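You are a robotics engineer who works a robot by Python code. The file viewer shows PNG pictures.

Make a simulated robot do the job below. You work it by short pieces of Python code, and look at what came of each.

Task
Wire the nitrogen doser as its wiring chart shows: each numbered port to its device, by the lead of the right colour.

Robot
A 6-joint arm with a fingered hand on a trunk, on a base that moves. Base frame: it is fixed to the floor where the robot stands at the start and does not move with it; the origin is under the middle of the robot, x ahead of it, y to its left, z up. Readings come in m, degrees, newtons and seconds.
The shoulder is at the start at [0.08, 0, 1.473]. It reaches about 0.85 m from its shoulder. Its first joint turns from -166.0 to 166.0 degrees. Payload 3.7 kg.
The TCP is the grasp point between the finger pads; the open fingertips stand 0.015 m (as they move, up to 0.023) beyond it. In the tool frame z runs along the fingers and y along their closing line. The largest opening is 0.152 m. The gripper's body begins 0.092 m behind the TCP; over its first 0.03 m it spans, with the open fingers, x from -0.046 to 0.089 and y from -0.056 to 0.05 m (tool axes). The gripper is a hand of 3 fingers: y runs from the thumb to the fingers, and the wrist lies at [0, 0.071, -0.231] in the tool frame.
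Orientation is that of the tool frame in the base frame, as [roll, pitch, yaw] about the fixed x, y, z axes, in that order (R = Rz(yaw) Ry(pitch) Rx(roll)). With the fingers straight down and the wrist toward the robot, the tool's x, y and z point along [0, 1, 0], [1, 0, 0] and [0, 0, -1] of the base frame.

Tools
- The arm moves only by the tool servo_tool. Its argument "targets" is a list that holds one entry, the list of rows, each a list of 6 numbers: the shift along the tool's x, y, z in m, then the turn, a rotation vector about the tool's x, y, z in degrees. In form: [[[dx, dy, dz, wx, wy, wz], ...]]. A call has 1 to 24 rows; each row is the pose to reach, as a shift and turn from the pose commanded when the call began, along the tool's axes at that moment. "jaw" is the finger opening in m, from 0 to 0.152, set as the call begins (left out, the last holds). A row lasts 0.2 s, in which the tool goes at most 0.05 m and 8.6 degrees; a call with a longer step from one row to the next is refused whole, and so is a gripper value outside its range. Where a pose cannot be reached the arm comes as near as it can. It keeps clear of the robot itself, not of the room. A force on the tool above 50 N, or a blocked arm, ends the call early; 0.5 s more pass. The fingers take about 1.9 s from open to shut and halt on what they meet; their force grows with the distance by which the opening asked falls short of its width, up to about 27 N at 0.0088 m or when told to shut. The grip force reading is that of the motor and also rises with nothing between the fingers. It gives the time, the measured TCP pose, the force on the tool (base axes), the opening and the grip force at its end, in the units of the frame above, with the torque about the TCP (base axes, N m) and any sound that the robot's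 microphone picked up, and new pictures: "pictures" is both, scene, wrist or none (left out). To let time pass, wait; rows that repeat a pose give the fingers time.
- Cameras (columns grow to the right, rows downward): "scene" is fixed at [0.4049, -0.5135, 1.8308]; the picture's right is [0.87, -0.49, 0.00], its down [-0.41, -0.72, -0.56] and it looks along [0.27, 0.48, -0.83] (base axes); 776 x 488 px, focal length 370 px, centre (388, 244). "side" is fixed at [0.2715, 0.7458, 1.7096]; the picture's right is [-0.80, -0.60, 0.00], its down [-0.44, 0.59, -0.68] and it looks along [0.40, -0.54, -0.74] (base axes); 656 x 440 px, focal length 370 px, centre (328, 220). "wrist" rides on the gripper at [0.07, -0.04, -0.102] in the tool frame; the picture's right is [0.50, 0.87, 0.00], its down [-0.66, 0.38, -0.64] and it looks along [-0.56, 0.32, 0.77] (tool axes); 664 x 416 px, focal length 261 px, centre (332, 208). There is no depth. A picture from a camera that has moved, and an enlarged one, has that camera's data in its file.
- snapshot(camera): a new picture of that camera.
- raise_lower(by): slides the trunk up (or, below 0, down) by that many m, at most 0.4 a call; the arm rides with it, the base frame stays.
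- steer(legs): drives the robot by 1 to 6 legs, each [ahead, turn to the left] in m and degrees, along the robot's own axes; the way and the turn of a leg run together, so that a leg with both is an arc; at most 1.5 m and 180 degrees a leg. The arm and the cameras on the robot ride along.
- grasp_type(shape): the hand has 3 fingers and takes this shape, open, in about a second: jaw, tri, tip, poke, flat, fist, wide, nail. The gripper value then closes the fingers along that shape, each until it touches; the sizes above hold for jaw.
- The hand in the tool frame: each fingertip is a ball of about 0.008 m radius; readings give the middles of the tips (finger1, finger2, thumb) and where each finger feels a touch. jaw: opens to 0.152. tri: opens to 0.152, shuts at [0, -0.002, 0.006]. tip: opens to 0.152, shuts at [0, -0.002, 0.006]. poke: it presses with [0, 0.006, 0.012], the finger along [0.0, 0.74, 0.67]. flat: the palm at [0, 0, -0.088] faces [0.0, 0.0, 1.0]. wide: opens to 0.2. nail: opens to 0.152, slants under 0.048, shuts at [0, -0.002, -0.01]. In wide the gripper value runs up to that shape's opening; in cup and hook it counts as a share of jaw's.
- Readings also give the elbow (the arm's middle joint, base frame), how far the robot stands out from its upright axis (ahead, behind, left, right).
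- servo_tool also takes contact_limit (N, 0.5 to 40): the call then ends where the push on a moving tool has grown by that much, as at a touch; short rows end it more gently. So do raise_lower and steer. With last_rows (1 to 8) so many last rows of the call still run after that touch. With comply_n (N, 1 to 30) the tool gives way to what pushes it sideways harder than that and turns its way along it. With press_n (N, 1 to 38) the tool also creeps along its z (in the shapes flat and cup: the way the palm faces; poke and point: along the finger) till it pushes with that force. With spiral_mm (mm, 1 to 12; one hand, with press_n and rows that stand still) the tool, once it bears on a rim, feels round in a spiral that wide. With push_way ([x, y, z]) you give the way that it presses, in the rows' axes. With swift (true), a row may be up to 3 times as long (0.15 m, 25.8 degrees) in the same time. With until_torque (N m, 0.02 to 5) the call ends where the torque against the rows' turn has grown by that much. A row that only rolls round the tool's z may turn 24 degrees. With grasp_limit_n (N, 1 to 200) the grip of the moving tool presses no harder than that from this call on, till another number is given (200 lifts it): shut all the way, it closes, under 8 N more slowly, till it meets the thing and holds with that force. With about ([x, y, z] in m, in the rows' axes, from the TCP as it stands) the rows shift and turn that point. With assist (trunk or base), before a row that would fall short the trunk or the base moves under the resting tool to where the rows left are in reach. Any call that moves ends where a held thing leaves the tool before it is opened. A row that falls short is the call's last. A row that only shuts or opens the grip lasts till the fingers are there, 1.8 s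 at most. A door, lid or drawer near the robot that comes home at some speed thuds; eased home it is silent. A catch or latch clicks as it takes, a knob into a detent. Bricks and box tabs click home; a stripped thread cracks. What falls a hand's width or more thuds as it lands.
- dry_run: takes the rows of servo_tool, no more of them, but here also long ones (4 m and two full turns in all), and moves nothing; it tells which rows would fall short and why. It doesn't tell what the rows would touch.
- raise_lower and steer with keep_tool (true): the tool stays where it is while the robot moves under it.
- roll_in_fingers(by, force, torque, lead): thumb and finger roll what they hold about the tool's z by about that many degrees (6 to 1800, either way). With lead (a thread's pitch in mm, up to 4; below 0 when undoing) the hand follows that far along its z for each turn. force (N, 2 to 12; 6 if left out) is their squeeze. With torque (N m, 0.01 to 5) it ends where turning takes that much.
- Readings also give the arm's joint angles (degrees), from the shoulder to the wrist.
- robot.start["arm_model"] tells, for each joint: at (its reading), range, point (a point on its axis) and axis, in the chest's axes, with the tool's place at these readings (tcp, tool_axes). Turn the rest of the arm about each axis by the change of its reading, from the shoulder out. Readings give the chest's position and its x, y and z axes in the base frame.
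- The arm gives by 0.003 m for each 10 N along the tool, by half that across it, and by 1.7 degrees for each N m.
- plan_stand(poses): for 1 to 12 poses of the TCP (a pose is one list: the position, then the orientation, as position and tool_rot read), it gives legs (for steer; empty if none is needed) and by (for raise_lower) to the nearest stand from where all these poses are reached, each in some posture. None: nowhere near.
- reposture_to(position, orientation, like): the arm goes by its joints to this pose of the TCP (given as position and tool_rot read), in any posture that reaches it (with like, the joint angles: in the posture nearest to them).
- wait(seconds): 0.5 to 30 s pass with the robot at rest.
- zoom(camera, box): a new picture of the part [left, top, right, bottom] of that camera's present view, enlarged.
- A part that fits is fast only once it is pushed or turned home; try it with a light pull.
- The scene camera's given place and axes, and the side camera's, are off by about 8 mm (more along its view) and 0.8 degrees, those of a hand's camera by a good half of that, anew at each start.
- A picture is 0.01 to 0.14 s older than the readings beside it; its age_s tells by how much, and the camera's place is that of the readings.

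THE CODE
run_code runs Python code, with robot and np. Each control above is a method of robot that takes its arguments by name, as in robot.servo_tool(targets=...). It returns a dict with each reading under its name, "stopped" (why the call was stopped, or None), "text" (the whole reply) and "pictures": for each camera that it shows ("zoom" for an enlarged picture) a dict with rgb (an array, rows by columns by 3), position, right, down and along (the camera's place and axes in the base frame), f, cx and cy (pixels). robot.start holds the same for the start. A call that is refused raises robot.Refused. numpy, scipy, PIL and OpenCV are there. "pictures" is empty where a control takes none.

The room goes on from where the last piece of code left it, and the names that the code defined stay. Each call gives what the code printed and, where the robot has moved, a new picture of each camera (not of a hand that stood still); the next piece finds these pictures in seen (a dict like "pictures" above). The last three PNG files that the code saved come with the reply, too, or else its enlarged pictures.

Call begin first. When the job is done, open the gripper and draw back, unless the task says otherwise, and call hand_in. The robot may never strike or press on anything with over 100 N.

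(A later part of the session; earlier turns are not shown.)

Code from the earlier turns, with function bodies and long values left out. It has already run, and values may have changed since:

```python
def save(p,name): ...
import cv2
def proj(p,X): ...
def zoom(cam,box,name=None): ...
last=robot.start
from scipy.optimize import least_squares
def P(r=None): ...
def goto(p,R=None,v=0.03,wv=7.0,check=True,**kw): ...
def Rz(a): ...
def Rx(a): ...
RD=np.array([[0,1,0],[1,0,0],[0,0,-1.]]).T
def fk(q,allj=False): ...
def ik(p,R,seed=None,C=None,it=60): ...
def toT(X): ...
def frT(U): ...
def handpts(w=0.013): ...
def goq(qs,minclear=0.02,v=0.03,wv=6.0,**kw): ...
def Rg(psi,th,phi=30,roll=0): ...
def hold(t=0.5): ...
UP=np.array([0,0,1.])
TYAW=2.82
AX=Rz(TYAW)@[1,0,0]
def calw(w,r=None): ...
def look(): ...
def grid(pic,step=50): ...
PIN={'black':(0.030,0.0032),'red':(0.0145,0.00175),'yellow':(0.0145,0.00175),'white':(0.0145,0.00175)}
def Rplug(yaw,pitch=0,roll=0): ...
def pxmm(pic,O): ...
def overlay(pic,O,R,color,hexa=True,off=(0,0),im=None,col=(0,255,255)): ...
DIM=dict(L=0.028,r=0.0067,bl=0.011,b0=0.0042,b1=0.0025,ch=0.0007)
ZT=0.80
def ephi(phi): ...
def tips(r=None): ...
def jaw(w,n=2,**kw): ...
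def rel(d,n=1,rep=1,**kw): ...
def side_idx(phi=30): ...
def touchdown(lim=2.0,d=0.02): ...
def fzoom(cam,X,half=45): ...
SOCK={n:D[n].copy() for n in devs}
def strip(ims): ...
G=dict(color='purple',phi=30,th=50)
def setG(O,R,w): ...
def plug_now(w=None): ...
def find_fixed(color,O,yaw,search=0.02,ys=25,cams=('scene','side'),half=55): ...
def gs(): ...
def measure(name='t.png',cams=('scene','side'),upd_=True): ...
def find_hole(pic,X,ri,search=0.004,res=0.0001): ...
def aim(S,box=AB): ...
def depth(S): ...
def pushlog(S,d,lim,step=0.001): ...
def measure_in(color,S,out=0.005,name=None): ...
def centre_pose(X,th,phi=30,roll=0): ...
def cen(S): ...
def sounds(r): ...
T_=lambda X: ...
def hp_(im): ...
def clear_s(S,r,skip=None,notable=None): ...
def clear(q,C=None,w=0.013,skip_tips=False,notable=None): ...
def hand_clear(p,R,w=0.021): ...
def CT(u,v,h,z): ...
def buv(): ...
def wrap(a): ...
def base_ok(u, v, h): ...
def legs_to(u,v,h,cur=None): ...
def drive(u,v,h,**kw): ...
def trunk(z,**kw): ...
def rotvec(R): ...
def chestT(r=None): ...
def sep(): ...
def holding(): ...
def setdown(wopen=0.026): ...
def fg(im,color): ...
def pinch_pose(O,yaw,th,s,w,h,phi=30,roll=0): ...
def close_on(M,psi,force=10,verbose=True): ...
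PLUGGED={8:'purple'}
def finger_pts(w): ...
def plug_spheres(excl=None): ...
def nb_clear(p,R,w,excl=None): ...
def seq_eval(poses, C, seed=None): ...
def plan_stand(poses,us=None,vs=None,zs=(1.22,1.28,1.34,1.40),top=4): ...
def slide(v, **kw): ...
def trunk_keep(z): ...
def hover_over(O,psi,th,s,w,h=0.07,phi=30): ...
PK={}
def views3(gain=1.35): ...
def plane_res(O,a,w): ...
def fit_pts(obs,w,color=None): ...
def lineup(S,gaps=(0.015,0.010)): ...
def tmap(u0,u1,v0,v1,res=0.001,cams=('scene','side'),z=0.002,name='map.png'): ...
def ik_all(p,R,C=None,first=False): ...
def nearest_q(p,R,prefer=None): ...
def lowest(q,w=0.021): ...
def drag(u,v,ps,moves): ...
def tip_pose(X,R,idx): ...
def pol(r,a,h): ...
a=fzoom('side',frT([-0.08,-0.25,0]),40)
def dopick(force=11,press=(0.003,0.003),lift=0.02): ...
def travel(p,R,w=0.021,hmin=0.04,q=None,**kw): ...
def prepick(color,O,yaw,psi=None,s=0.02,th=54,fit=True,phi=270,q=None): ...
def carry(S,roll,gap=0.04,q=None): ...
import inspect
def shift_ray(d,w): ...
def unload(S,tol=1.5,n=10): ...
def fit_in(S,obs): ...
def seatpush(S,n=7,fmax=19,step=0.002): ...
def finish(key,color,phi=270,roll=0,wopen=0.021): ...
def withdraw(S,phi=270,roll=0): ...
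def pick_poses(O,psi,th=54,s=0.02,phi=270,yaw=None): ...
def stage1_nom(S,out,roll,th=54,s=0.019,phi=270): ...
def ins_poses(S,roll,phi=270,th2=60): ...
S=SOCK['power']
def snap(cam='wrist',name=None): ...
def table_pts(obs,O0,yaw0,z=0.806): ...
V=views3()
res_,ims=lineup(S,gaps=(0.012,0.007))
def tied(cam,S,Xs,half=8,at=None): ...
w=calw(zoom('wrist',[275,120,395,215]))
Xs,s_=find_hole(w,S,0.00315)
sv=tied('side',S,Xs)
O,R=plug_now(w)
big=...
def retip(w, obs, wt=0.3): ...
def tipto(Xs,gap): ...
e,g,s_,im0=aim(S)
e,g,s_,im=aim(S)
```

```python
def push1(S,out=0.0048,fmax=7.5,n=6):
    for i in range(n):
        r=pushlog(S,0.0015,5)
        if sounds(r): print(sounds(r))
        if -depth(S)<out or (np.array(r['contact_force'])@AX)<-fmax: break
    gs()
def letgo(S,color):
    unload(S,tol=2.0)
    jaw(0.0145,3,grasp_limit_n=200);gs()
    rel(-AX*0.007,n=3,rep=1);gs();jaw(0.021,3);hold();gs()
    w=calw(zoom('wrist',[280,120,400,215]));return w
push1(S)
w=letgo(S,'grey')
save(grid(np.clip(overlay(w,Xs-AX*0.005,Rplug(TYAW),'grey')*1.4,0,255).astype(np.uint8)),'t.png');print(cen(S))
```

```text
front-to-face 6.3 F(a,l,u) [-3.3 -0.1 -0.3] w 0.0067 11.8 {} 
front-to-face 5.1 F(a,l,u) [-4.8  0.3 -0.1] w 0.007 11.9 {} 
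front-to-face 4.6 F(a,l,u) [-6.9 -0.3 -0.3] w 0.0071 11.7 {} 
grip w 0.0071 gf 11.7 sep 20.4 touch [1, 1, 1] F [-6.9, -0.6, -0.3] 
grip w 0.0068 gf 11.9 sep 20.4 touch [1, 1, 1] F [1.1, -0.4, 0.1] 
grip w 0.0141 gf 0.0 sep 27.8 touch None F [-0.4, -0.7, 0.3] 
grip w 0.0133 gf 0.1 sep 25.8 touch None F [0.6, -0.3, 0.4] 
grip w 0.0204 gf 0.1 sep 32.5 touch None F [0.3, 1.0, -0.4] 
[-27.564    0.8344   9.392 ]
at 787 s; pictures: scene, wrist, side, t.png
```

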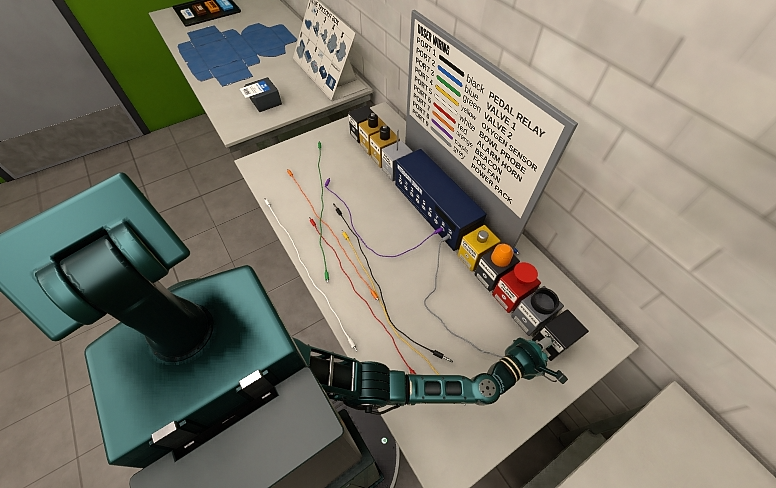

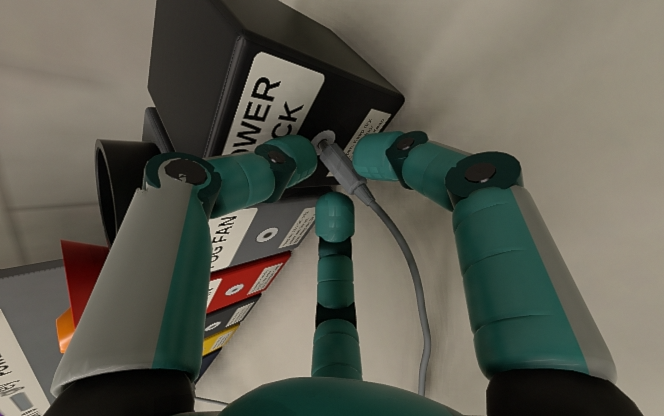

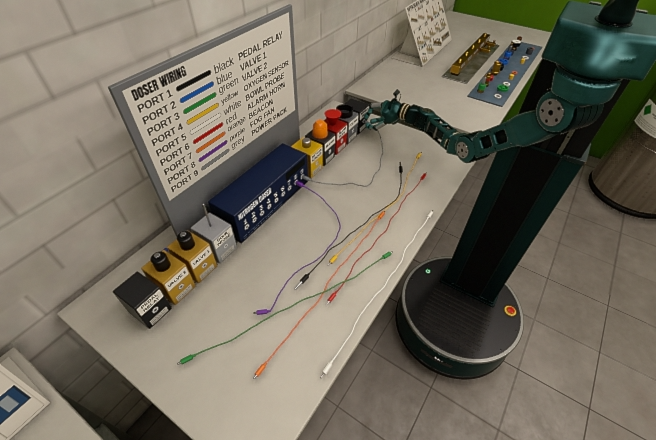

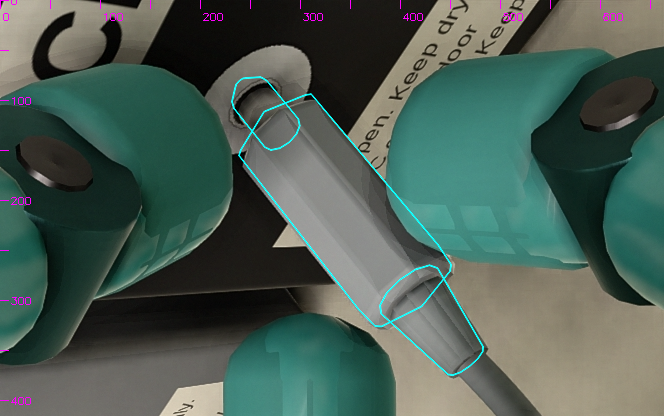

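```python
def stage2(key,color,Xs,roll=0,th=60,out=0.005,s=0.021,force=20,phi=270):
    S=SOCK[key];hu=Rz(TYAW)@Rx(roll)@UP
    p,R=centre_pose(Xs-AX*(out+s)+hu*0.0003,th,phi,roll)
    print('clear',hand_clear(p,R,0.021),nb_clear(p,R,0.021))
    r=goto(p,R,v=0.003,wv=1.5,contact_limit=3);hold();gs()
    if r['stopped']: return False
    jaw(0.017,3,grasp_limit_n=200);jaw(0.0,6,grasp_limit_n=8);gs();jaw(0.0,3,grasp_limit_n=force);gs();print(((tips()-Xs)@Rz(TYAW)*1000).round(1).tolist())
    return seatpush(Xs)
def finish(key,color,Xs,wopen=0.025):
    S=Xs
    r=rel(AX*0.002,n=2,rep=1,contact_limit=5);print('press',cen(S).round(1),(np.array(r['contact_force'])@Rz(TYAW)).round(1),sounds(r))
    for i in range(10):
        F=np.array(last['contact_force'])@Rz(TYAW)
        if F[0]>1.2: break
        r=rel(-AX*min(0.003,max(0.0012,(1.5-F[0])*0.0003)),n=2,rep=1)
        if sounds(r): print(sounds(r))
    print('pull',cen(S).round(1),(np.array(last['contact_force'])@Rz(TYAW)).round(1))
    jaw(wopen,5,grasp_limit_n=200);gs()
    PLUGGED[key]=color
    w1=calw(zoom('wrist',[275,120,395,210]))
    return np.clip(overlay(w1,S,Rplug(TYAW),color)*1.4,0,255).astype(np.uint8)
ok=stage2('power','grey',Xs)
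if ok: im=finish('power','grey',Xs);save(im,'t.png')
```

```text
clear (0.0101, 'devR', 12) (367.8, 31.1, 8.1)
grip w 0.0205 gf 0.0 sep 32.5 touch None F [-0.8, 1.1, -0.5] 
grip w 0.0182 gf 5.7 sep 24.0 touch [1, 1, 1] F [-0.3, -0.1, -0.4] 
grip w 0.0189 gf 19.7 sep 22.1 touch [1, 1, 1] F [2.4, 0.3, 1.1] 
[[-28.6, -10.8, -4.0], [-29.8, 11.3, -3.8], [-19.8, 0.8, 13.7]]
[-26.1   0.4   1.9] F [0.9 0.1 2.8] w 0.0188 20.0 [1, 1, 1] [] 
[-26.5   0.5   2.2] F [-2.2 -0.5  3. ] w 0.0188 19.8 [1, 1, 1] [] 
[-26.7   0.2   2.4] F [-6.7  1.   3.1] w 0.019 20.3 [1, 1, 1] [] 
[-25.8  -0.9   2.7] F [-9.2  1.1  3.5] w 0.0193 20.5 [1, 1, 1] [] 
[-23.6  -1.7   2.4] F [-12.7   0.7   4.1] w 0.0196 19.9 [1, 1, 1] [] 
[-21.    0.7   2. ] F [-9.2  1.5  4.3] w 0.0196 20.1 [1, 1, 1] ['heard: snap'] 
press [-20.3  -0.3   2.9] [-11.2   1.8   4.7] []
pull [-20.9   0.    3.3] [ 2.1 -0.3  3.5]
grip w 0.0254 gf 0.1 sep 25.8 touch None F [-0.1, 0.4, -1.0]
at 807 s; pictures: scene, wrist, side, t.png
```

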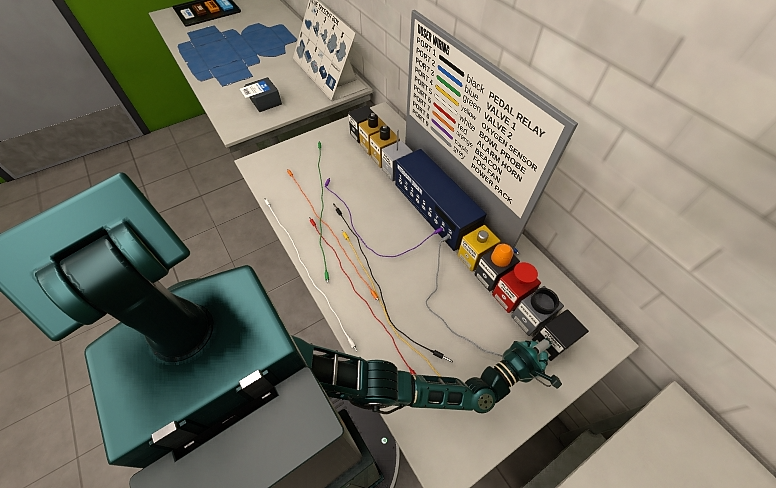

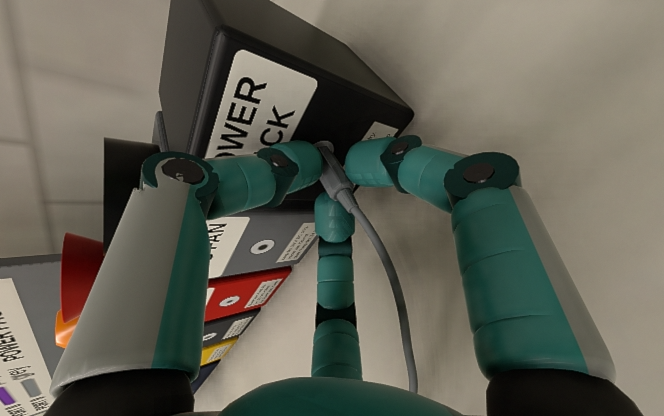

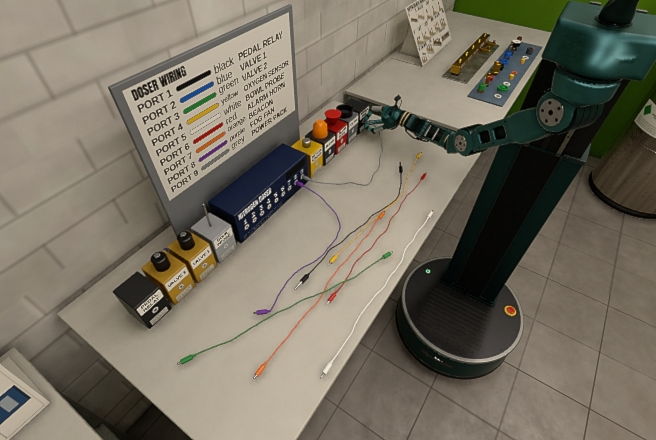

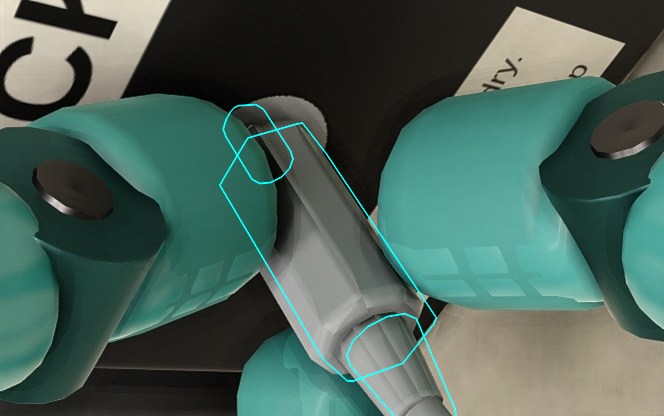

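```python
def openup(target=0.031):
    for i in range(3):
        f_=np.array(last['fingertips']);sp=np.linalg.norm(f_[0]-f_[1])
        if sp>=target: break
        jaw(last['gripper_width']+max(0.0035,(target+0.001-sp)/0.87),3,grasp_limit_n=200)
    gs()
rel(-AX*0.005,n=2,rep=0);openup();withdraw(Xs,270,0)
a=fzoom('side',S,12)['rgb'];tmap(-0.47,0.06,-0.68,0.66,0.001);save(np.clip(a*1.4,0,255).astype(np.uint8),'t.png')
```

```text
grip w 0.0313 gf 0.0 sep 41.0 touch None F [0.3, -0.5, 0.4] 
F [0.0, 0.5, 0.3] None
DRY: would fall short: row 2, 3, 4, 5, 6 (row 2: the arm would meet the robot's body; short by 0.004 m and 0.0 degrees; the last pose is in reach with the trunk moved by 0.15 m; with assist the robot looks for a place from which the rows are in reach)
fingertips at the last pose, as now bent (base frame): [[0.855, -0.462, 0.939], [0.853, -0.421, 0.939], [0.876, -0.44, 0.969]]
Traceback (most recent call last):
  File "code140", line 7, in <module>
    rel(-AX*0.005,n=2,rep=0);openup();withdraw(Xs,270,0)
                                      ~~~~~~~~^^^^^^^^^^
  File "code123", line 6, in withdraw
    p,R=centre_pose(S-AX*0.10+UP*0.10,54,phi,roll*0.5);goto(p,R,v=0.015,wv=4)
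                                                       ~~~~^^^^^^^^^^^^^^^^^^
  File "code9", line 29, in goto
    if not dry_ok(t): print('DRY:',t);raise RuntimeError('unreachable')
                                      ^^^^^^^^^^^^^^^^^^^^^^^^^^^^^^^^^
RuntimeError: unreachable
at 812 s; pictures: scene, wrist, side
```

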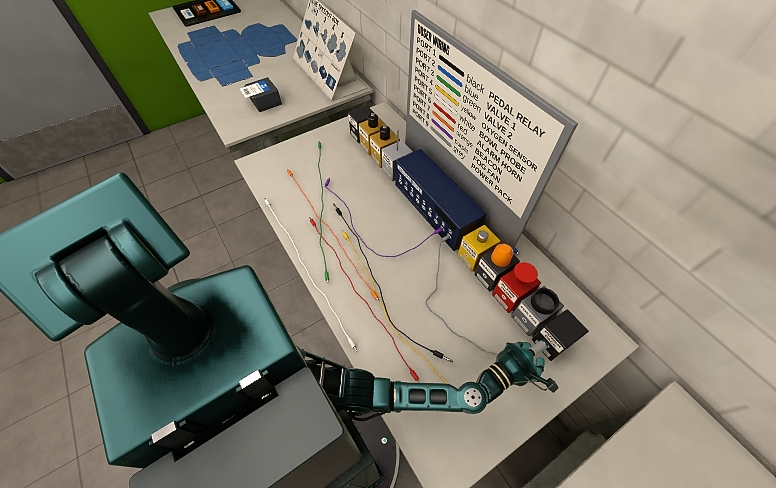

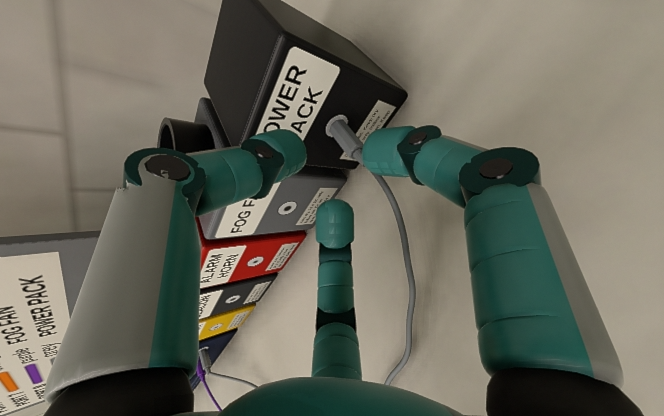

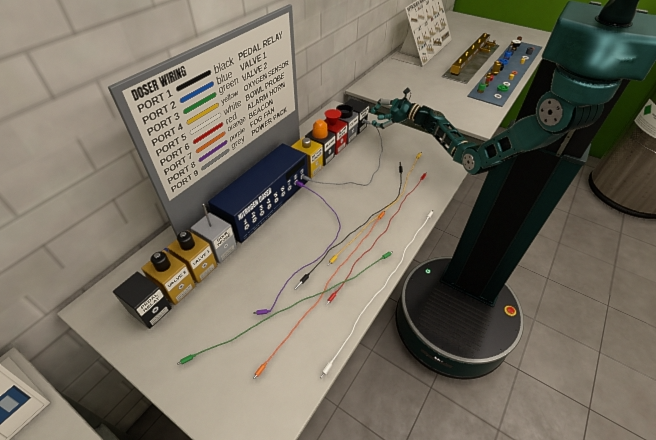

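```python
print(last['joint angles'])
q=np.array(last['joint angles']);q1=q+np.array([-6,4,0,10,0,8,0]);q2=np.array([100,25,0,85,95,20,90.])
for x in (q1,q2): T=chestT()@fk(x);print(toT(T[:3,3]),clear(x,w=0.03),lowest(x,0.03))
goq([q1,q2]);print(last['joint angles'],toT(P()))
a=fzoom('side',S,12)['rgb'];tmap(-0.47,0.06,-0.68,0.66,0.001);save(np.clip(a*1.4,0,255).astype(np.uint8),'t.png')
```

```text
[126.0, 27.3, 0.0, 66.1, 98.9, -34.8, 84.6]
[-0.0137 -0.5541  0.2162] (0.0565, 'fantop', 6) 0.11574717607845786
[-0.0177 -0.4855  0.1982] (0.0398, 'horntop', 7) 0.09466757040559592
[100.0, 25.3, 0.0, 84.8, 95.0, 20.2, 90.2] [-0.0164 -0.4853  0.2008]
at 815 s; pictures: scene, wrist, side, map.png, t.png
```

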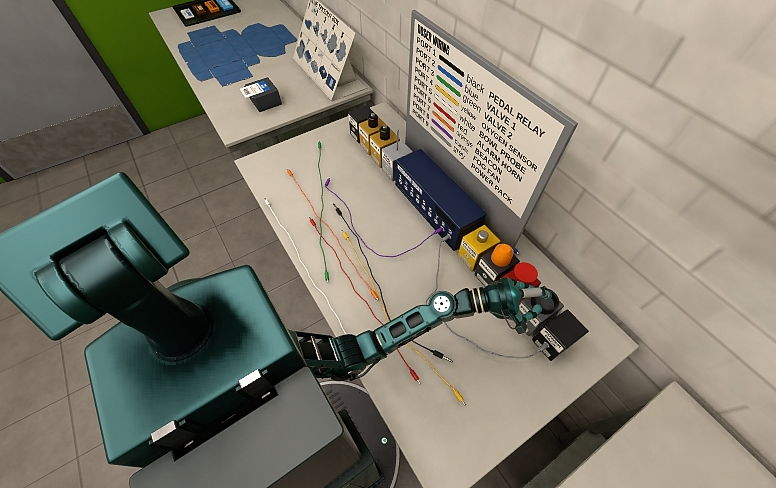

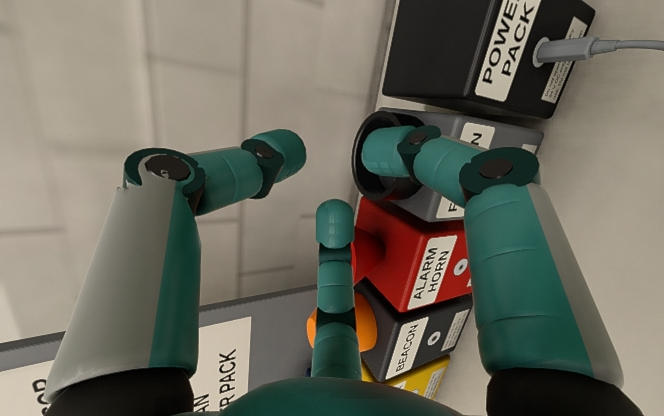

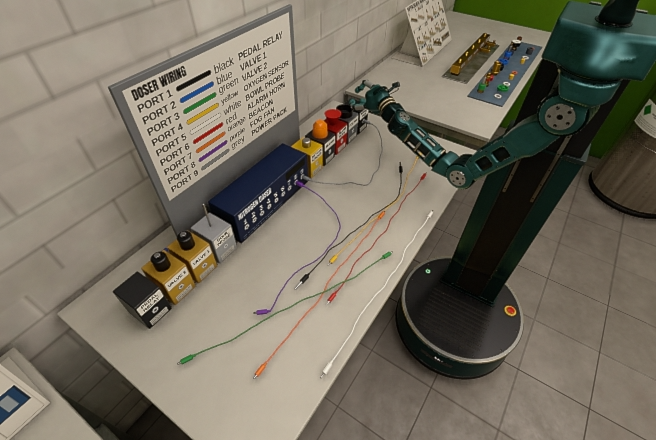

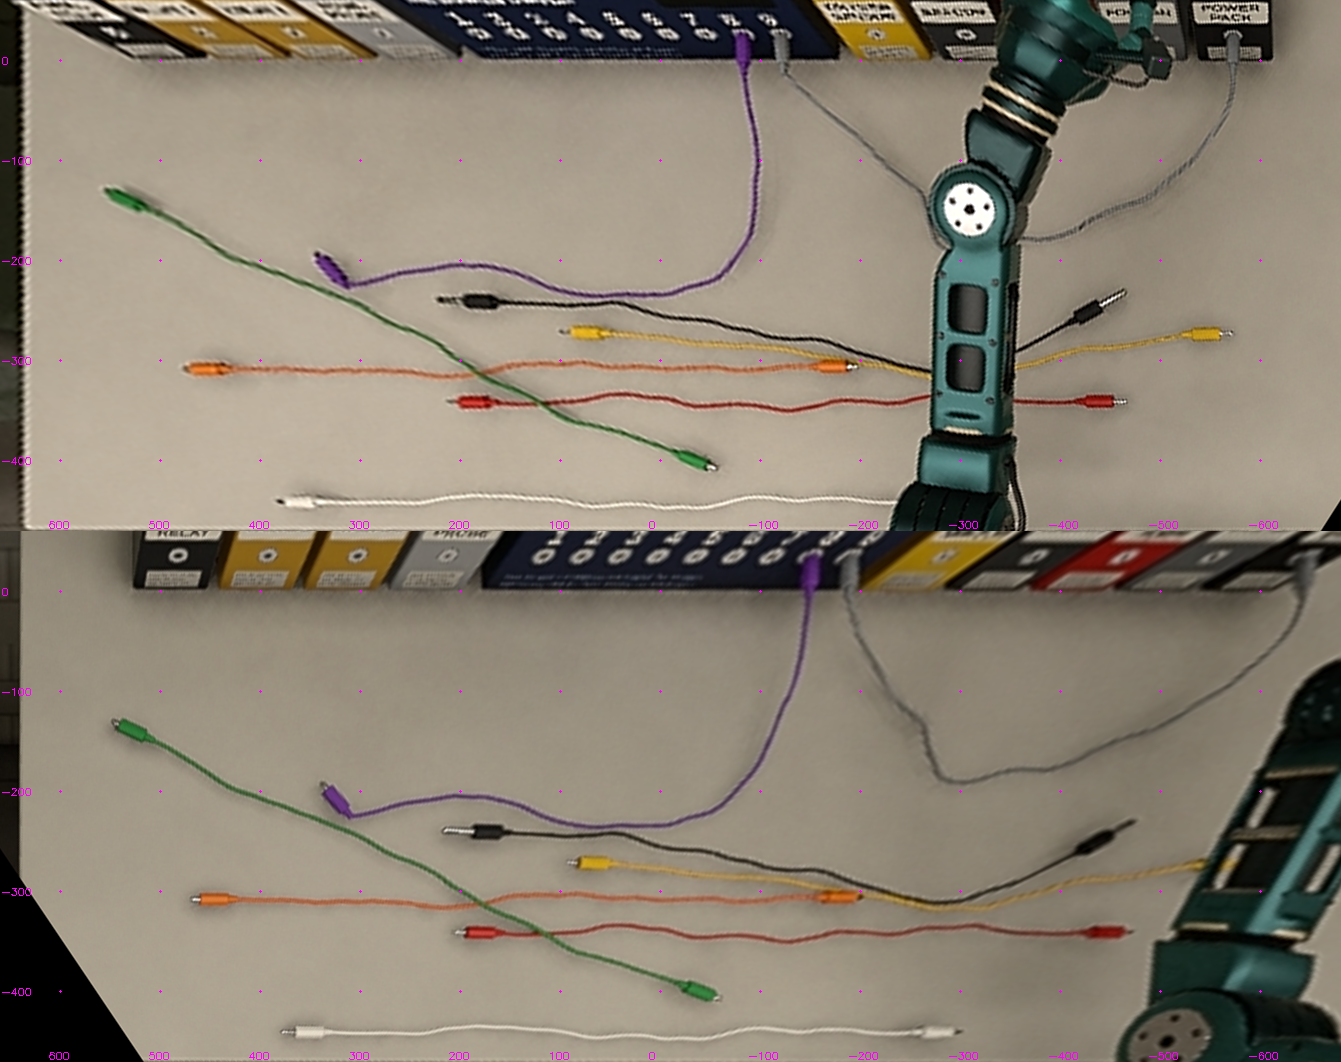

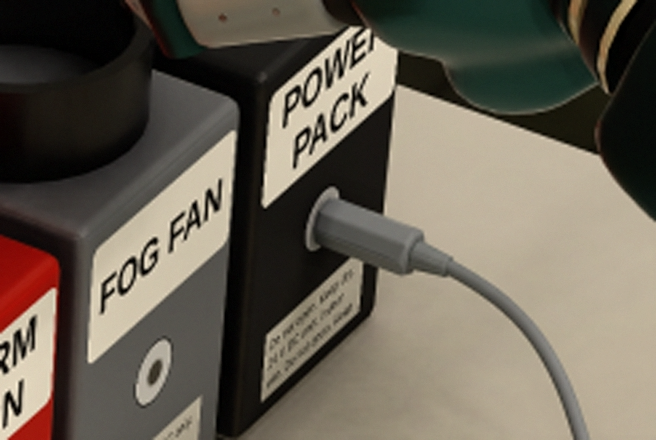

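```python
(s_,Op,yp,_),ims=find_fixed('purple',frT([-0.197,0.337,0.006]),44,search=0.02,ys=25,half=30);print(toT(Op),yp)
o=plan_stand(pick_poses(Op,yp-8,yaw=yp),vs=np.arange(-0.5,0.41,0.1),zs=(1.2,1.26,1.32,1.40),top=6)
S=SOCK['fan']
o2=plan_stand(pick_poses(S-AX*0.07,0)+ins_poses(S,0),vs=np.arange(-0.9,-0.1,0.1),zs=(1.2,1.26,1.32,1.40),top=6)
```

```text
scene [0.717  0.4633 0.806 ] 45.3 0.56
side [0.7169 0.4639 0.806 ] 45.7 0.42
[-0.2002  0.335   0.006 ] 45.26250162338742
(np.float64(25.1), np.float64(-0.663), np.float64(0.1), 1.26, 27, 0.0443, 0.0443) [ 88.  -6. 100.  91. -32.  91.] [ 88.  -6. 112.  71. -34. 115.]
(np.float64(25.1), np.float64(-0.663), np.float64(0.1), 1.32, 27, 0.0443, 0.0443) [ 88.  -4.  85. 112. -34.  67.] [ 88.  -6. 100.  91. -32.  91.]
(np.float64(25.1), np.float64(-0.663), np.float64(0.1), 1.4, 31, 0.0443, 0.0443) [ 88.   3.  57. 133. -46.  39.] [ 88.  -3.  79. 118. -36.  59.]
(np.float64(24.8), np.float64(-0.663), np.float64(0.2), 1.26, 37, 0.0443, 0.0443) [110.  -4.  98.  92. -53.  92.] [110.  -3. 110.  82. -53. 108.]
(np.float64(24.8), np.float64(-0.663), np.float64(0.2), 1.32, 48, 0.0443, 0.0443) [110.  -2.  82. 102. -54.  75.] [110.  -4.  98.  92. -53.  92.]
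(np.float64(24.8), np.float64(-0.663), np.float64(0.2), 1.4, 38, 0.0443, 0.0443) [110.   6.  53. 115. -61.  51.] [110.  -1.  76. 105. -56.  69.]
(np.float64(26.3), np.float64(-0.663), np.float64(-0.3), 1.2, 28, 0.0443, 0.0091) [128.  23.  74.  86. -34.  97.] [125.  35.  56. 107. -35.  77.]
(np.float64(23.7), np.float64(-0.663), np.float64(-0.8), 1.26, 25, 0.0443, 0.0091) [  56.   23.   62. -103.  -39.  -76.] [  61.   32.   47. -124.  -36.  -56.]
(np.float64(23.1), np.float64(-0.663), np.float64(-0.8), 1.2, 24, 0.0421, 0.0091) [ 56.  22.  77. -86. -38. -99.] [  61.   30.   65. -102.  -30.  -82.]
(np.float64(18.4), np.float64(-0.663), np.float64(-0.9), 1.2, 20, 0.0443, 0.0091) [ 47.  35.  53. -97. -48. -84.] [  52.   45.   35. -116.  -44.  -65.]
(np.float64(17.7), np.float64(-0.663), np.float64(-0.4), 1.2, 18, 0.0314, 0.0091) [116.  14.  88.  71. -23. 112.] [114.  24.  74.  96. -23.  88.]
(np.float64(17.3), np.float64(-0.663), np.float64(-0.4), 1.26, 17, 0.0443, 0.0091) [116.  15.  75. 103. -22.  78.] [114.  26.  59. 124. -28.  57.]
at 815 s; pictures: 1023_zoom.png, 1024_zoom.png
```

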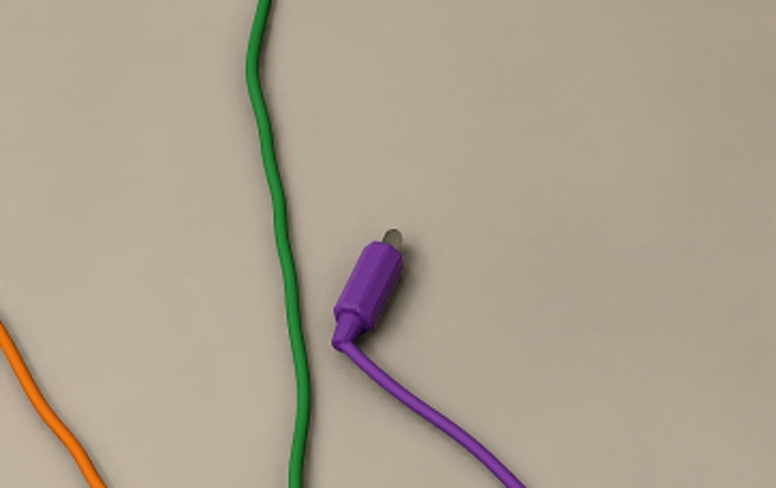

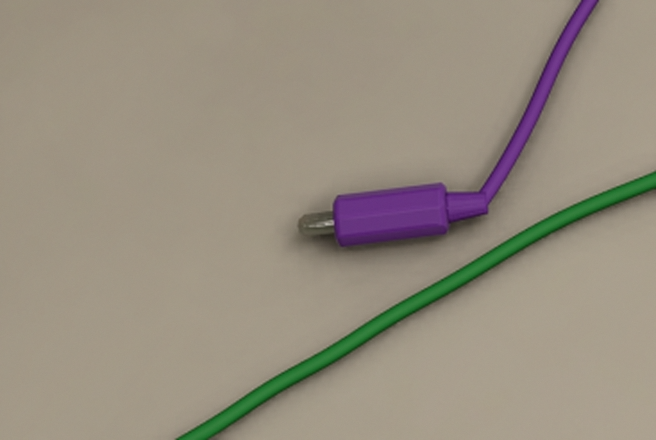

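```python
qT=np.array([110,0,0,120,75,-53,115.]);T=chestT()@fk(qT);print(toT(T[:3,3]),lowest(qT,0.03),clear(qT,w=0.03))
goq([np.array([104,10,0,108,88,-5,100.]),qT]);print(last['joint angles'],toT(P()))
slide(0.2)
im=prepick('purple',Op,yp,psi=yp-5,q=np.array([110,-4,0,98,92,-53,92.]));save(im,'t.png');print(last['joint angles'])
```

```text
[-0.1968 -0.294   0.1529] 0.048009640049854196 (0.1181, 'table', 29)
[110.1, -0.2, 0.0, 119.6, 75.0, -53.0, 114.5] [-0.1979 -0.2963  0.1491]
base [-0.665  0.201 90.18 ] 
wrist fit: moved(a,l) [-0.1 -0.3] yaw 45.5 score 0.32
[109.8, -2.5, 0.0, 98.9, 90.6, -57.5, 94.7]
at 826 s; pictures: scene, wrist, side, t.png
```

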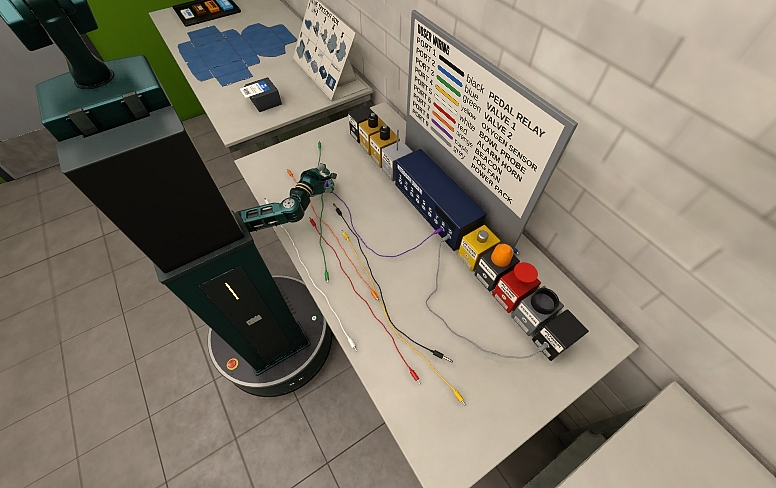

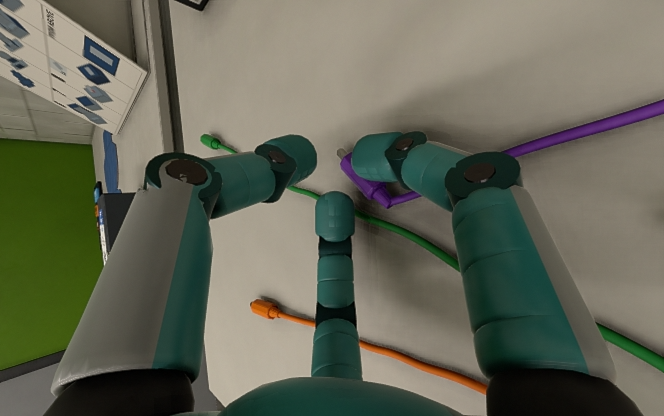

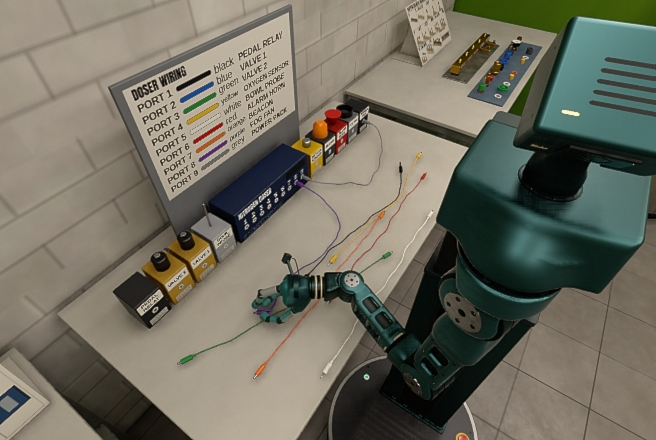

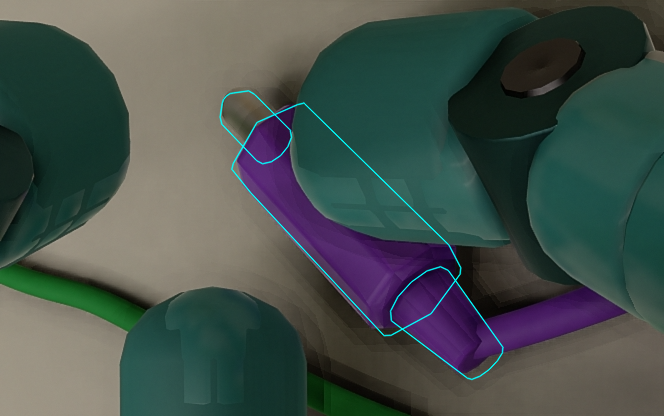

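```python
def ft(): print('w',last['gripper_width'],'gf',last['gripper_force'],'F',last['contact_force'],'touch',[int(x is not None) for x in last['touch']] if last.get('touch') else None,(np.array(last['fingertips'])*1000).round(1).tolist(),'h',((tips()[:,2]-ZT)*1000).round(1))
O,yaw,psi,s,w,th,rl=[PK[k] for k in ('O','yaw','psi','s','w','th','rl')]
M=O-s*(Rz(yaw)@[1,0,0])
p,R=pinch_pose(M,psi,th,0,w,0.015,270,0);goto(p,R,v=0.015)
touchdown(3,0.014);hold();ft()
rel([0,0,-0.003],n=2,rep=2,jaw=0.017,grasp_limit_n=200);hold();ft()
rel([0,0,-0.002],n=2,rep=3,jaw=0.010);hold();ft()
rel([0,0,-0.001],n=2,rep=3,jaw=0.006);hold();ft()
```

```text
w 0.02 gf 0.0 F [0.3, 0.1, 2.5] touch None [[16.2, 9.0, 5.3], [-16.0, 8.7, 5.4], [0.2, -19.4, 6.2]] h [10.1 10.3 32.5]
w 0.0157 gf 0.1 F [-0.9, 0.2, 5.1] touch [1, 1, 0] [[14.3, 8.1, 5.5], [-13.1, 8.1, 6.0], [0.5, -17.4, 6.5]] h [ 8.8  8.6 28.8]
w 0.0098 gf 0.0 F [-0.9, -0.3, 3.7] touch [1, 1, 0] [[13.3, 7.1, 7.2], [-12.5, 7.0, 6.6], [0.0, -12.8, 5.5]] h [ 9.4  9.9 26.5]
w 0.0067 gf 0.1 F [-2.2, -0.7, 5.3] touch [1, 1, 0] [[11.8, 6.9, 6.9], [-12.5, 7.0, 6.6], [-0.2, -11.6, 5.2]] h [ 9.6  9.8 25.6]
at 834 s; pictures: scene, wrist, side
```

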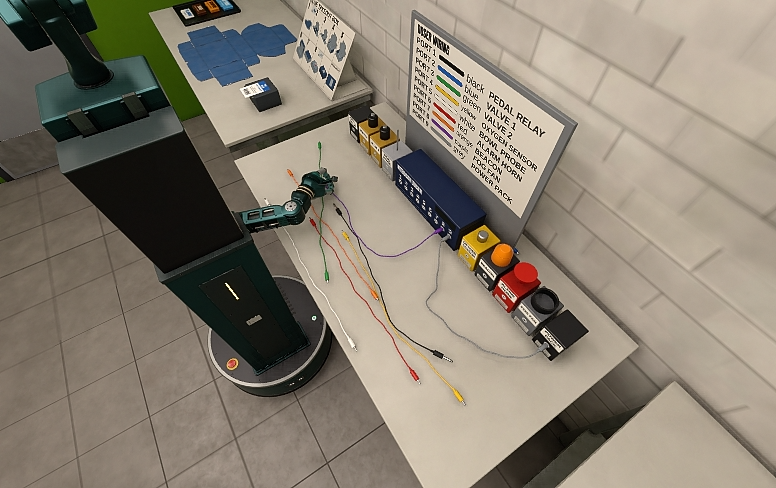

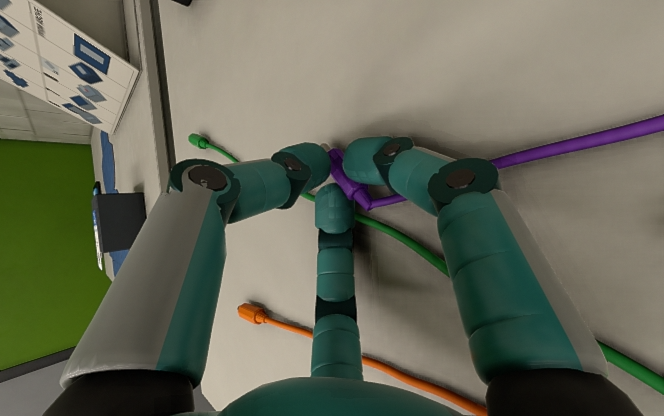

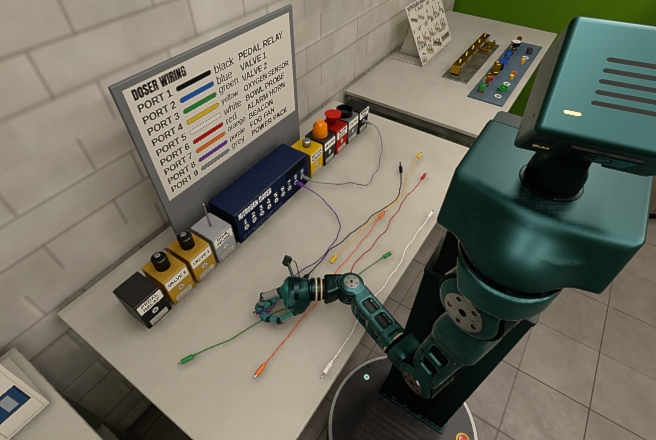

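```python
rel([0,0,-0.001],n=2,rep=4,jaw=0.0,grasp_limit_n=10);hold();ft()
rel([0,0,0.02],n=8);hold();gs();ft()
w_=look();mid=tips()[side_idx(270)].mean(0)
setG(mid+(s-0.001)*(Rz(psi)@[1,0,0])-UP*0.004,Rplug(psi),w_)
O,R,hp,im=measure();print(((tips()-O)@R*1000).round(1))
hold(2.0);ft()
```

```text
w 0.0017 gf 9.8 F [0.8, 2.0, 6.3] touch [1, 1, 1] [[12.0, 7.4, 6.2], [-11.1, 6.1, 6.1], [-0.2, -2.4, 4.9]] h [ 9.  10.2 17.8]
grip w 0.0004 gf 10.3 sep 16.8 touch None F [0.0, 0.8, 0.2] 
w 0.0004 gf 10.3 F [0.0, 0.8, 0.2] touch None [[8.1, 5.1, 4.9], [-8.7, 5.0, 5.0], [0.4, 0.3, 2.9]] h [27.6 27.6 32.6]
fit [  1.6   0.6  -1.1  -4.1 -15.4   1.5  -0.3  -0.6   0.6   0.3] score 0.617 yaw,pitch [42.4 15.3]
in hand [-0.0005 -0.003   0.0253] [-0.032  -0.7833  0.6208]
[[-18.9  -9.    9.8]
 [-18.2   7.7  10.9]
 [-16.1  -1.7  14.9]]
w 0.0004 gf 10.4 F [-0.1, -0.1, -0.4] touch None [[8.1, 5.1, 4.9], [-8.7, 5.0, 5.0], [0.4, 0.3, 2.9]] h [27.5 27.5 32.5]
at 842 s; pictures: scene, wrist, side, t.png
```

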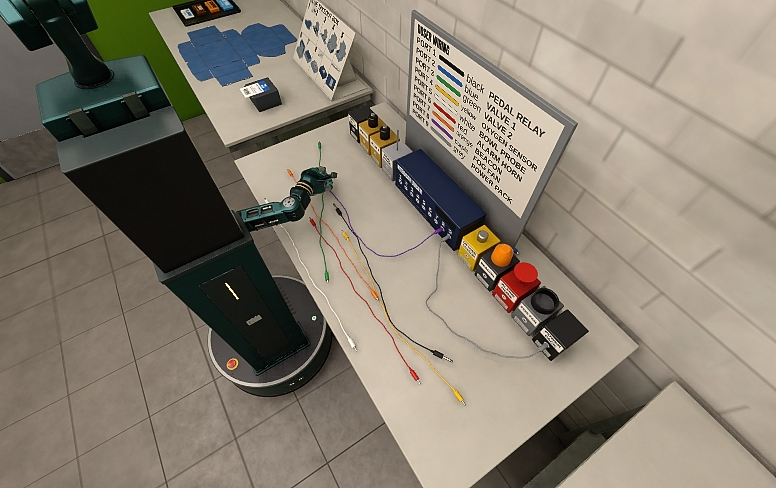

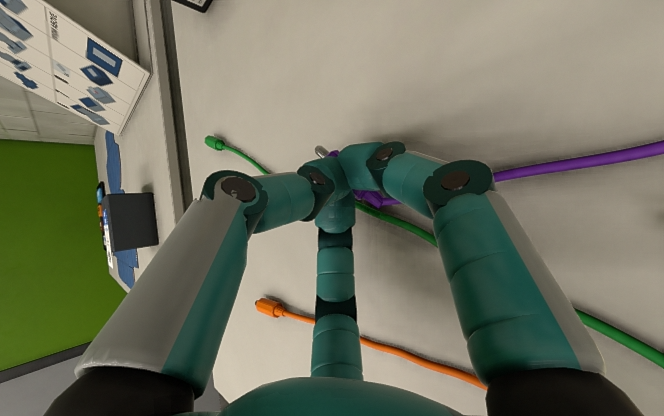

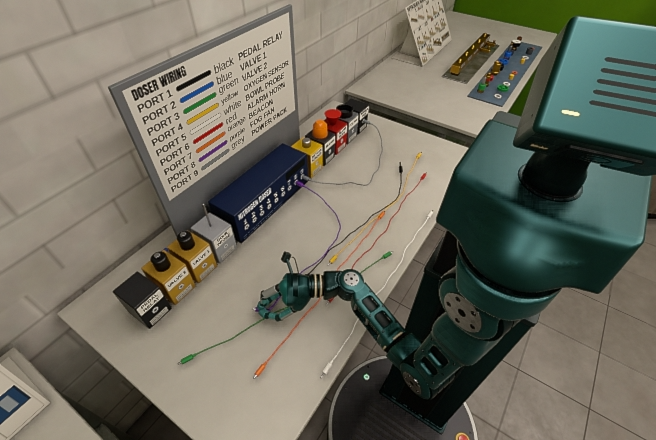

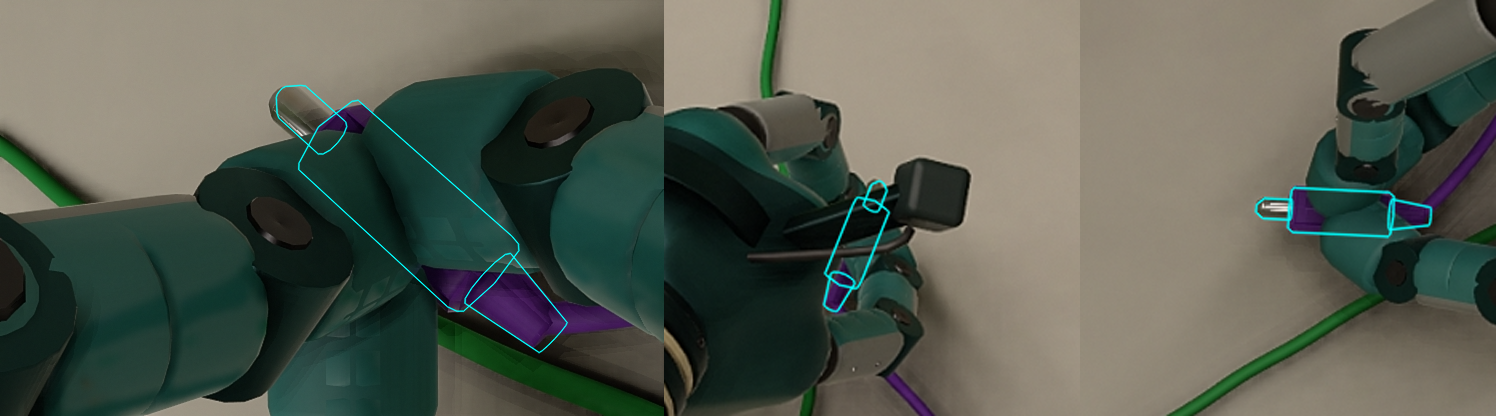

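```python
rel([0,0,-0.010],n=4,rep=1,contact_limit=2);rel([0,0,0.001],n=2,rep=3,jaw=0.024,grasp_limit_n=200);hold();rel([0,0,0.08],n=6);gs()
(s_,Op,yp,_),ims=find_fixed('purple',Op,yp,search=0.012,ys=20,half=30,cams=('side',));print(toT(Op),yp);save(ims[0],'t.png')
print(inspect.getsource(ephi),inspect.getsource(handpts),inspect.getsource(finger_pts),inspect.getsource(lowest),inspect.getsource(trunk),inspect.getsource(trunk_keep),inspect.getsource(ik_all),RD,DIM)
def vpose(M,yaw,phi,h,th=0):
    R=Rg(yaw,th,phi,0);X=np.array(M);X[2]=ZT+h;return X-R@np.array([0,-0.002,0.006]),R
Mp=Op-0.014*(Rz(yp)@[1,0,0])
for phi in (0,180):
    print(phi,np.round(vpose(Mp,yp,phi,0.01)[1],2).tolist());o=plan_stand([vpose(Mp,yp,phi,h) for h in (0.01,0.08)],vs=[0.2,0.1,0.0,0.3],zs=(1.26,1.32,1.40,1.48,1.55),top=4)
```

```text
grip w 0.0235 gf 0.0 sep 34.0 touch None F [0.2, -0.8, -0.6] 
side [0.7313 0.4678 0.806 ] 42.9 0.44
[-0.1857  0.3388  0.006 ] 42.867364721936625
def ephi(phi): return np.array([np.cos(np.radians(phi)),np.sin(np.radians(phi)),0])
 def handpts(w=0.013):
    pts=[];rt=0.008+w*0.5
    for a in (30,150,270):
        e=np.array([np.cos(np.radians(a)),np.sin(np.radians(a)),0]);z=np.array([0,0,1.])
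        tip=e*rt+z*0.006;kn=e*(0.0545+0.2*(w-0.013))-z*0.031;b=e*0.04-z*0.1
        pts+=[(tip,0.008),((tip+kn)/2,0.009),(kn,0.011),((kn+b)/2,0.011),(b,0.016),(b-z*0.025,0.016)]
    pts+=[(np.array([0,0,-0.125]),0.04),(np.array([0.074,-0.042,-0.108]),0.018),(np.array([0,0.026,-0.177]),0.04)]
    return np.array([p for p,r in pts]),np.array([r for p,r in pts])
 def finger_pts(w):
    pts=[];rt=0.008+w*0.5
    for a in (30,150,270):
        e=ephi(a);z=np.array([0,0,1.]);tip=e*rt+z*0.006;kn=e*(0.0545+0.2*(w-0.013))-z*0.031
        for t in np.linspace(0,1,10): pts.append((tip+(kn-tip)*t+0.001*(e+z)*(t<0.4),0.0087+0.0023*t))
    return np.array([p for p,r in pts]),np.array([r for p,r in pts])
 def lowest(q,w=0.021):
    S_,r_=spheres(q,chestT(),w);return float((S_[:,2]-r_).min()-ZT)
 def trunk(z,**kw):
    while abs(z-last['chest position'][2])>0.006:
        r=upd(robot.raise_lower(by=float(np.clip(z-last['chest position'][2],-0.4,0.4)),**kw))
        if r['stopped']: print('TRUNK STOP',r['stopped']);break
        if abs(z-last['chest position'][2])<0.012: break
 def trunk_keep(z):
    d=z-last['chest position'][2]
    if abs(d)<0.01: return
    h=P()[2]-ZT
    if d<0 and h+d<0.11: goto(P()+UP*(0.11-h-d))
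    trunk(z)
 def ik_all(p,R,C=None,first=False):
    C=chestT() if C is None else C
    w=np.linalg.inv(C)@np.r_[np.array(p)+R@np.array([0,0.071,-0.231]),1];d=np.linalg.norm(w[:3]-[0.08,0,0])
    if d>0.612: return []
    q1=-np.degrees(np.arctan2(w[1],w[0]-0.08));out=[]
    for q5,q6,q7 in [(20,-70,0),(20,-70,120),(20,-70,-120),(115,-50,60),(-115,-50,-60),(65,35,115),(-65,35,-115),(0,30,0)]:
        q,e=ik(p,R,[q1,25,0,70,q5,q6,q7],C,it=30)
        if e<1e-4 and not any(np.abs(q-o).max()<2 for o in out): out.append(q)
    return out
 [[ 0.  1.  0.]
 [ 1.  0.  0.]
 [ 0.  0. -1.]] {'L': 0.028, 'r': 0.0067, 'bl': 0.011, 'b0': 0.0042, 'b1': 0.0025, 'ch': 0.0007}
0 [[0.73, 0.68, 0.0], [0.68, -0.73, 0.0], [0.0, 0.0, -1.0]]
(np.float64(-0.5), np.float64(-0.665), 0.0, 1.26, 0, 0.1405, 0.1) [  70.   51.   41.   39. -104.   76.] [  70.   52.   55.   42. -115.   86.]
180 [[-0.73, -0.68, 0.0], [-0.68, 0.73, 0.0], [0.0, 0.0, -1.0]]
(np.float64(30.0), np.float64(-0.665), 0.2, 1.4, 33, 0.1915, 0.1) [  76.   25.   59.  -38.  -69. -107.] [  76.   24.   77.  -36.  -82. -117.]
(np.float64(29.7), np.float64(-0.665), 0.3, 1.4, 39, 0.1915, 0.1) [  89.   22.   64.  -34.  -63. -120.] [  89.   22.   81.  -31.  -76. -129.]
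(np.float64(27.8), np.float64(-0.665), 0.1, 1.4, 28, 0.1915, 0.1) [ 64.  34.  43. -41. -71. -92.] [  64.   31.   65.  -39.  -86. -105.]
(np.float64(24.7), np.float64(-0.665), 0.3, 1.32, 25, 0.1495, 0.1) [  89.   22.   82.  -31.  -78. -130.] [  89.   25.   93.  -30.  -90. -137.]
at 846 s; pictures: scene, wrist, side, t.png
```

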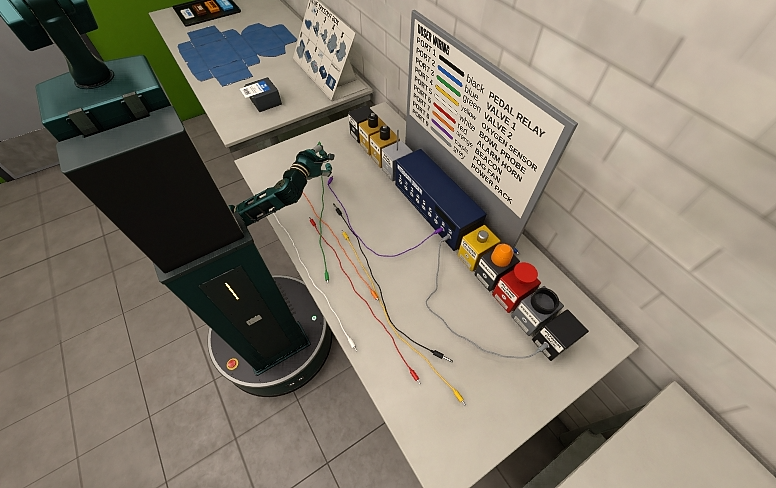

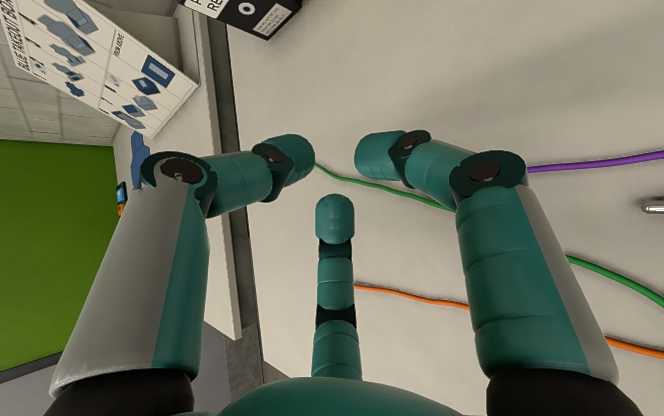

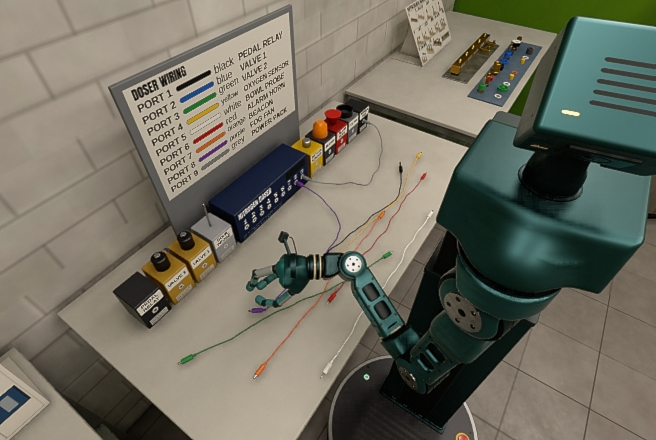

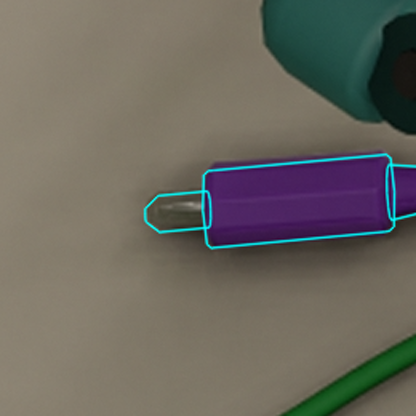

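```python
Md=frT([-0.085,-0.491,0.006])
o=plan_stand([vpose(Md,-5,180,h) for h in (0.01,0.08)],vs=[-0.8,-0.7,-0.6,-0.5,-0.4,-0.3],zs=(1.32,1.40,1.48),top=6)
trunk(1.40)
p,R=vpose(Mp,yp,180,0.07);q=ik(p,R,np.array([76,24,0,77,-36,-82,-117.]))[0];print(q.round())
travel(p,R,w=0.024,q=q);print(last['joint angles'],toT(P()))
```

```text
[  76.   24.    0.   75.  -36.  -81. -116.]
[75.9, 23.7, 0.0, 75.3, -35.7, -80.7, -116.0] [-0.1963  0.3315  0.0762]
at 860 s; pictures: scene, wrist, side
```

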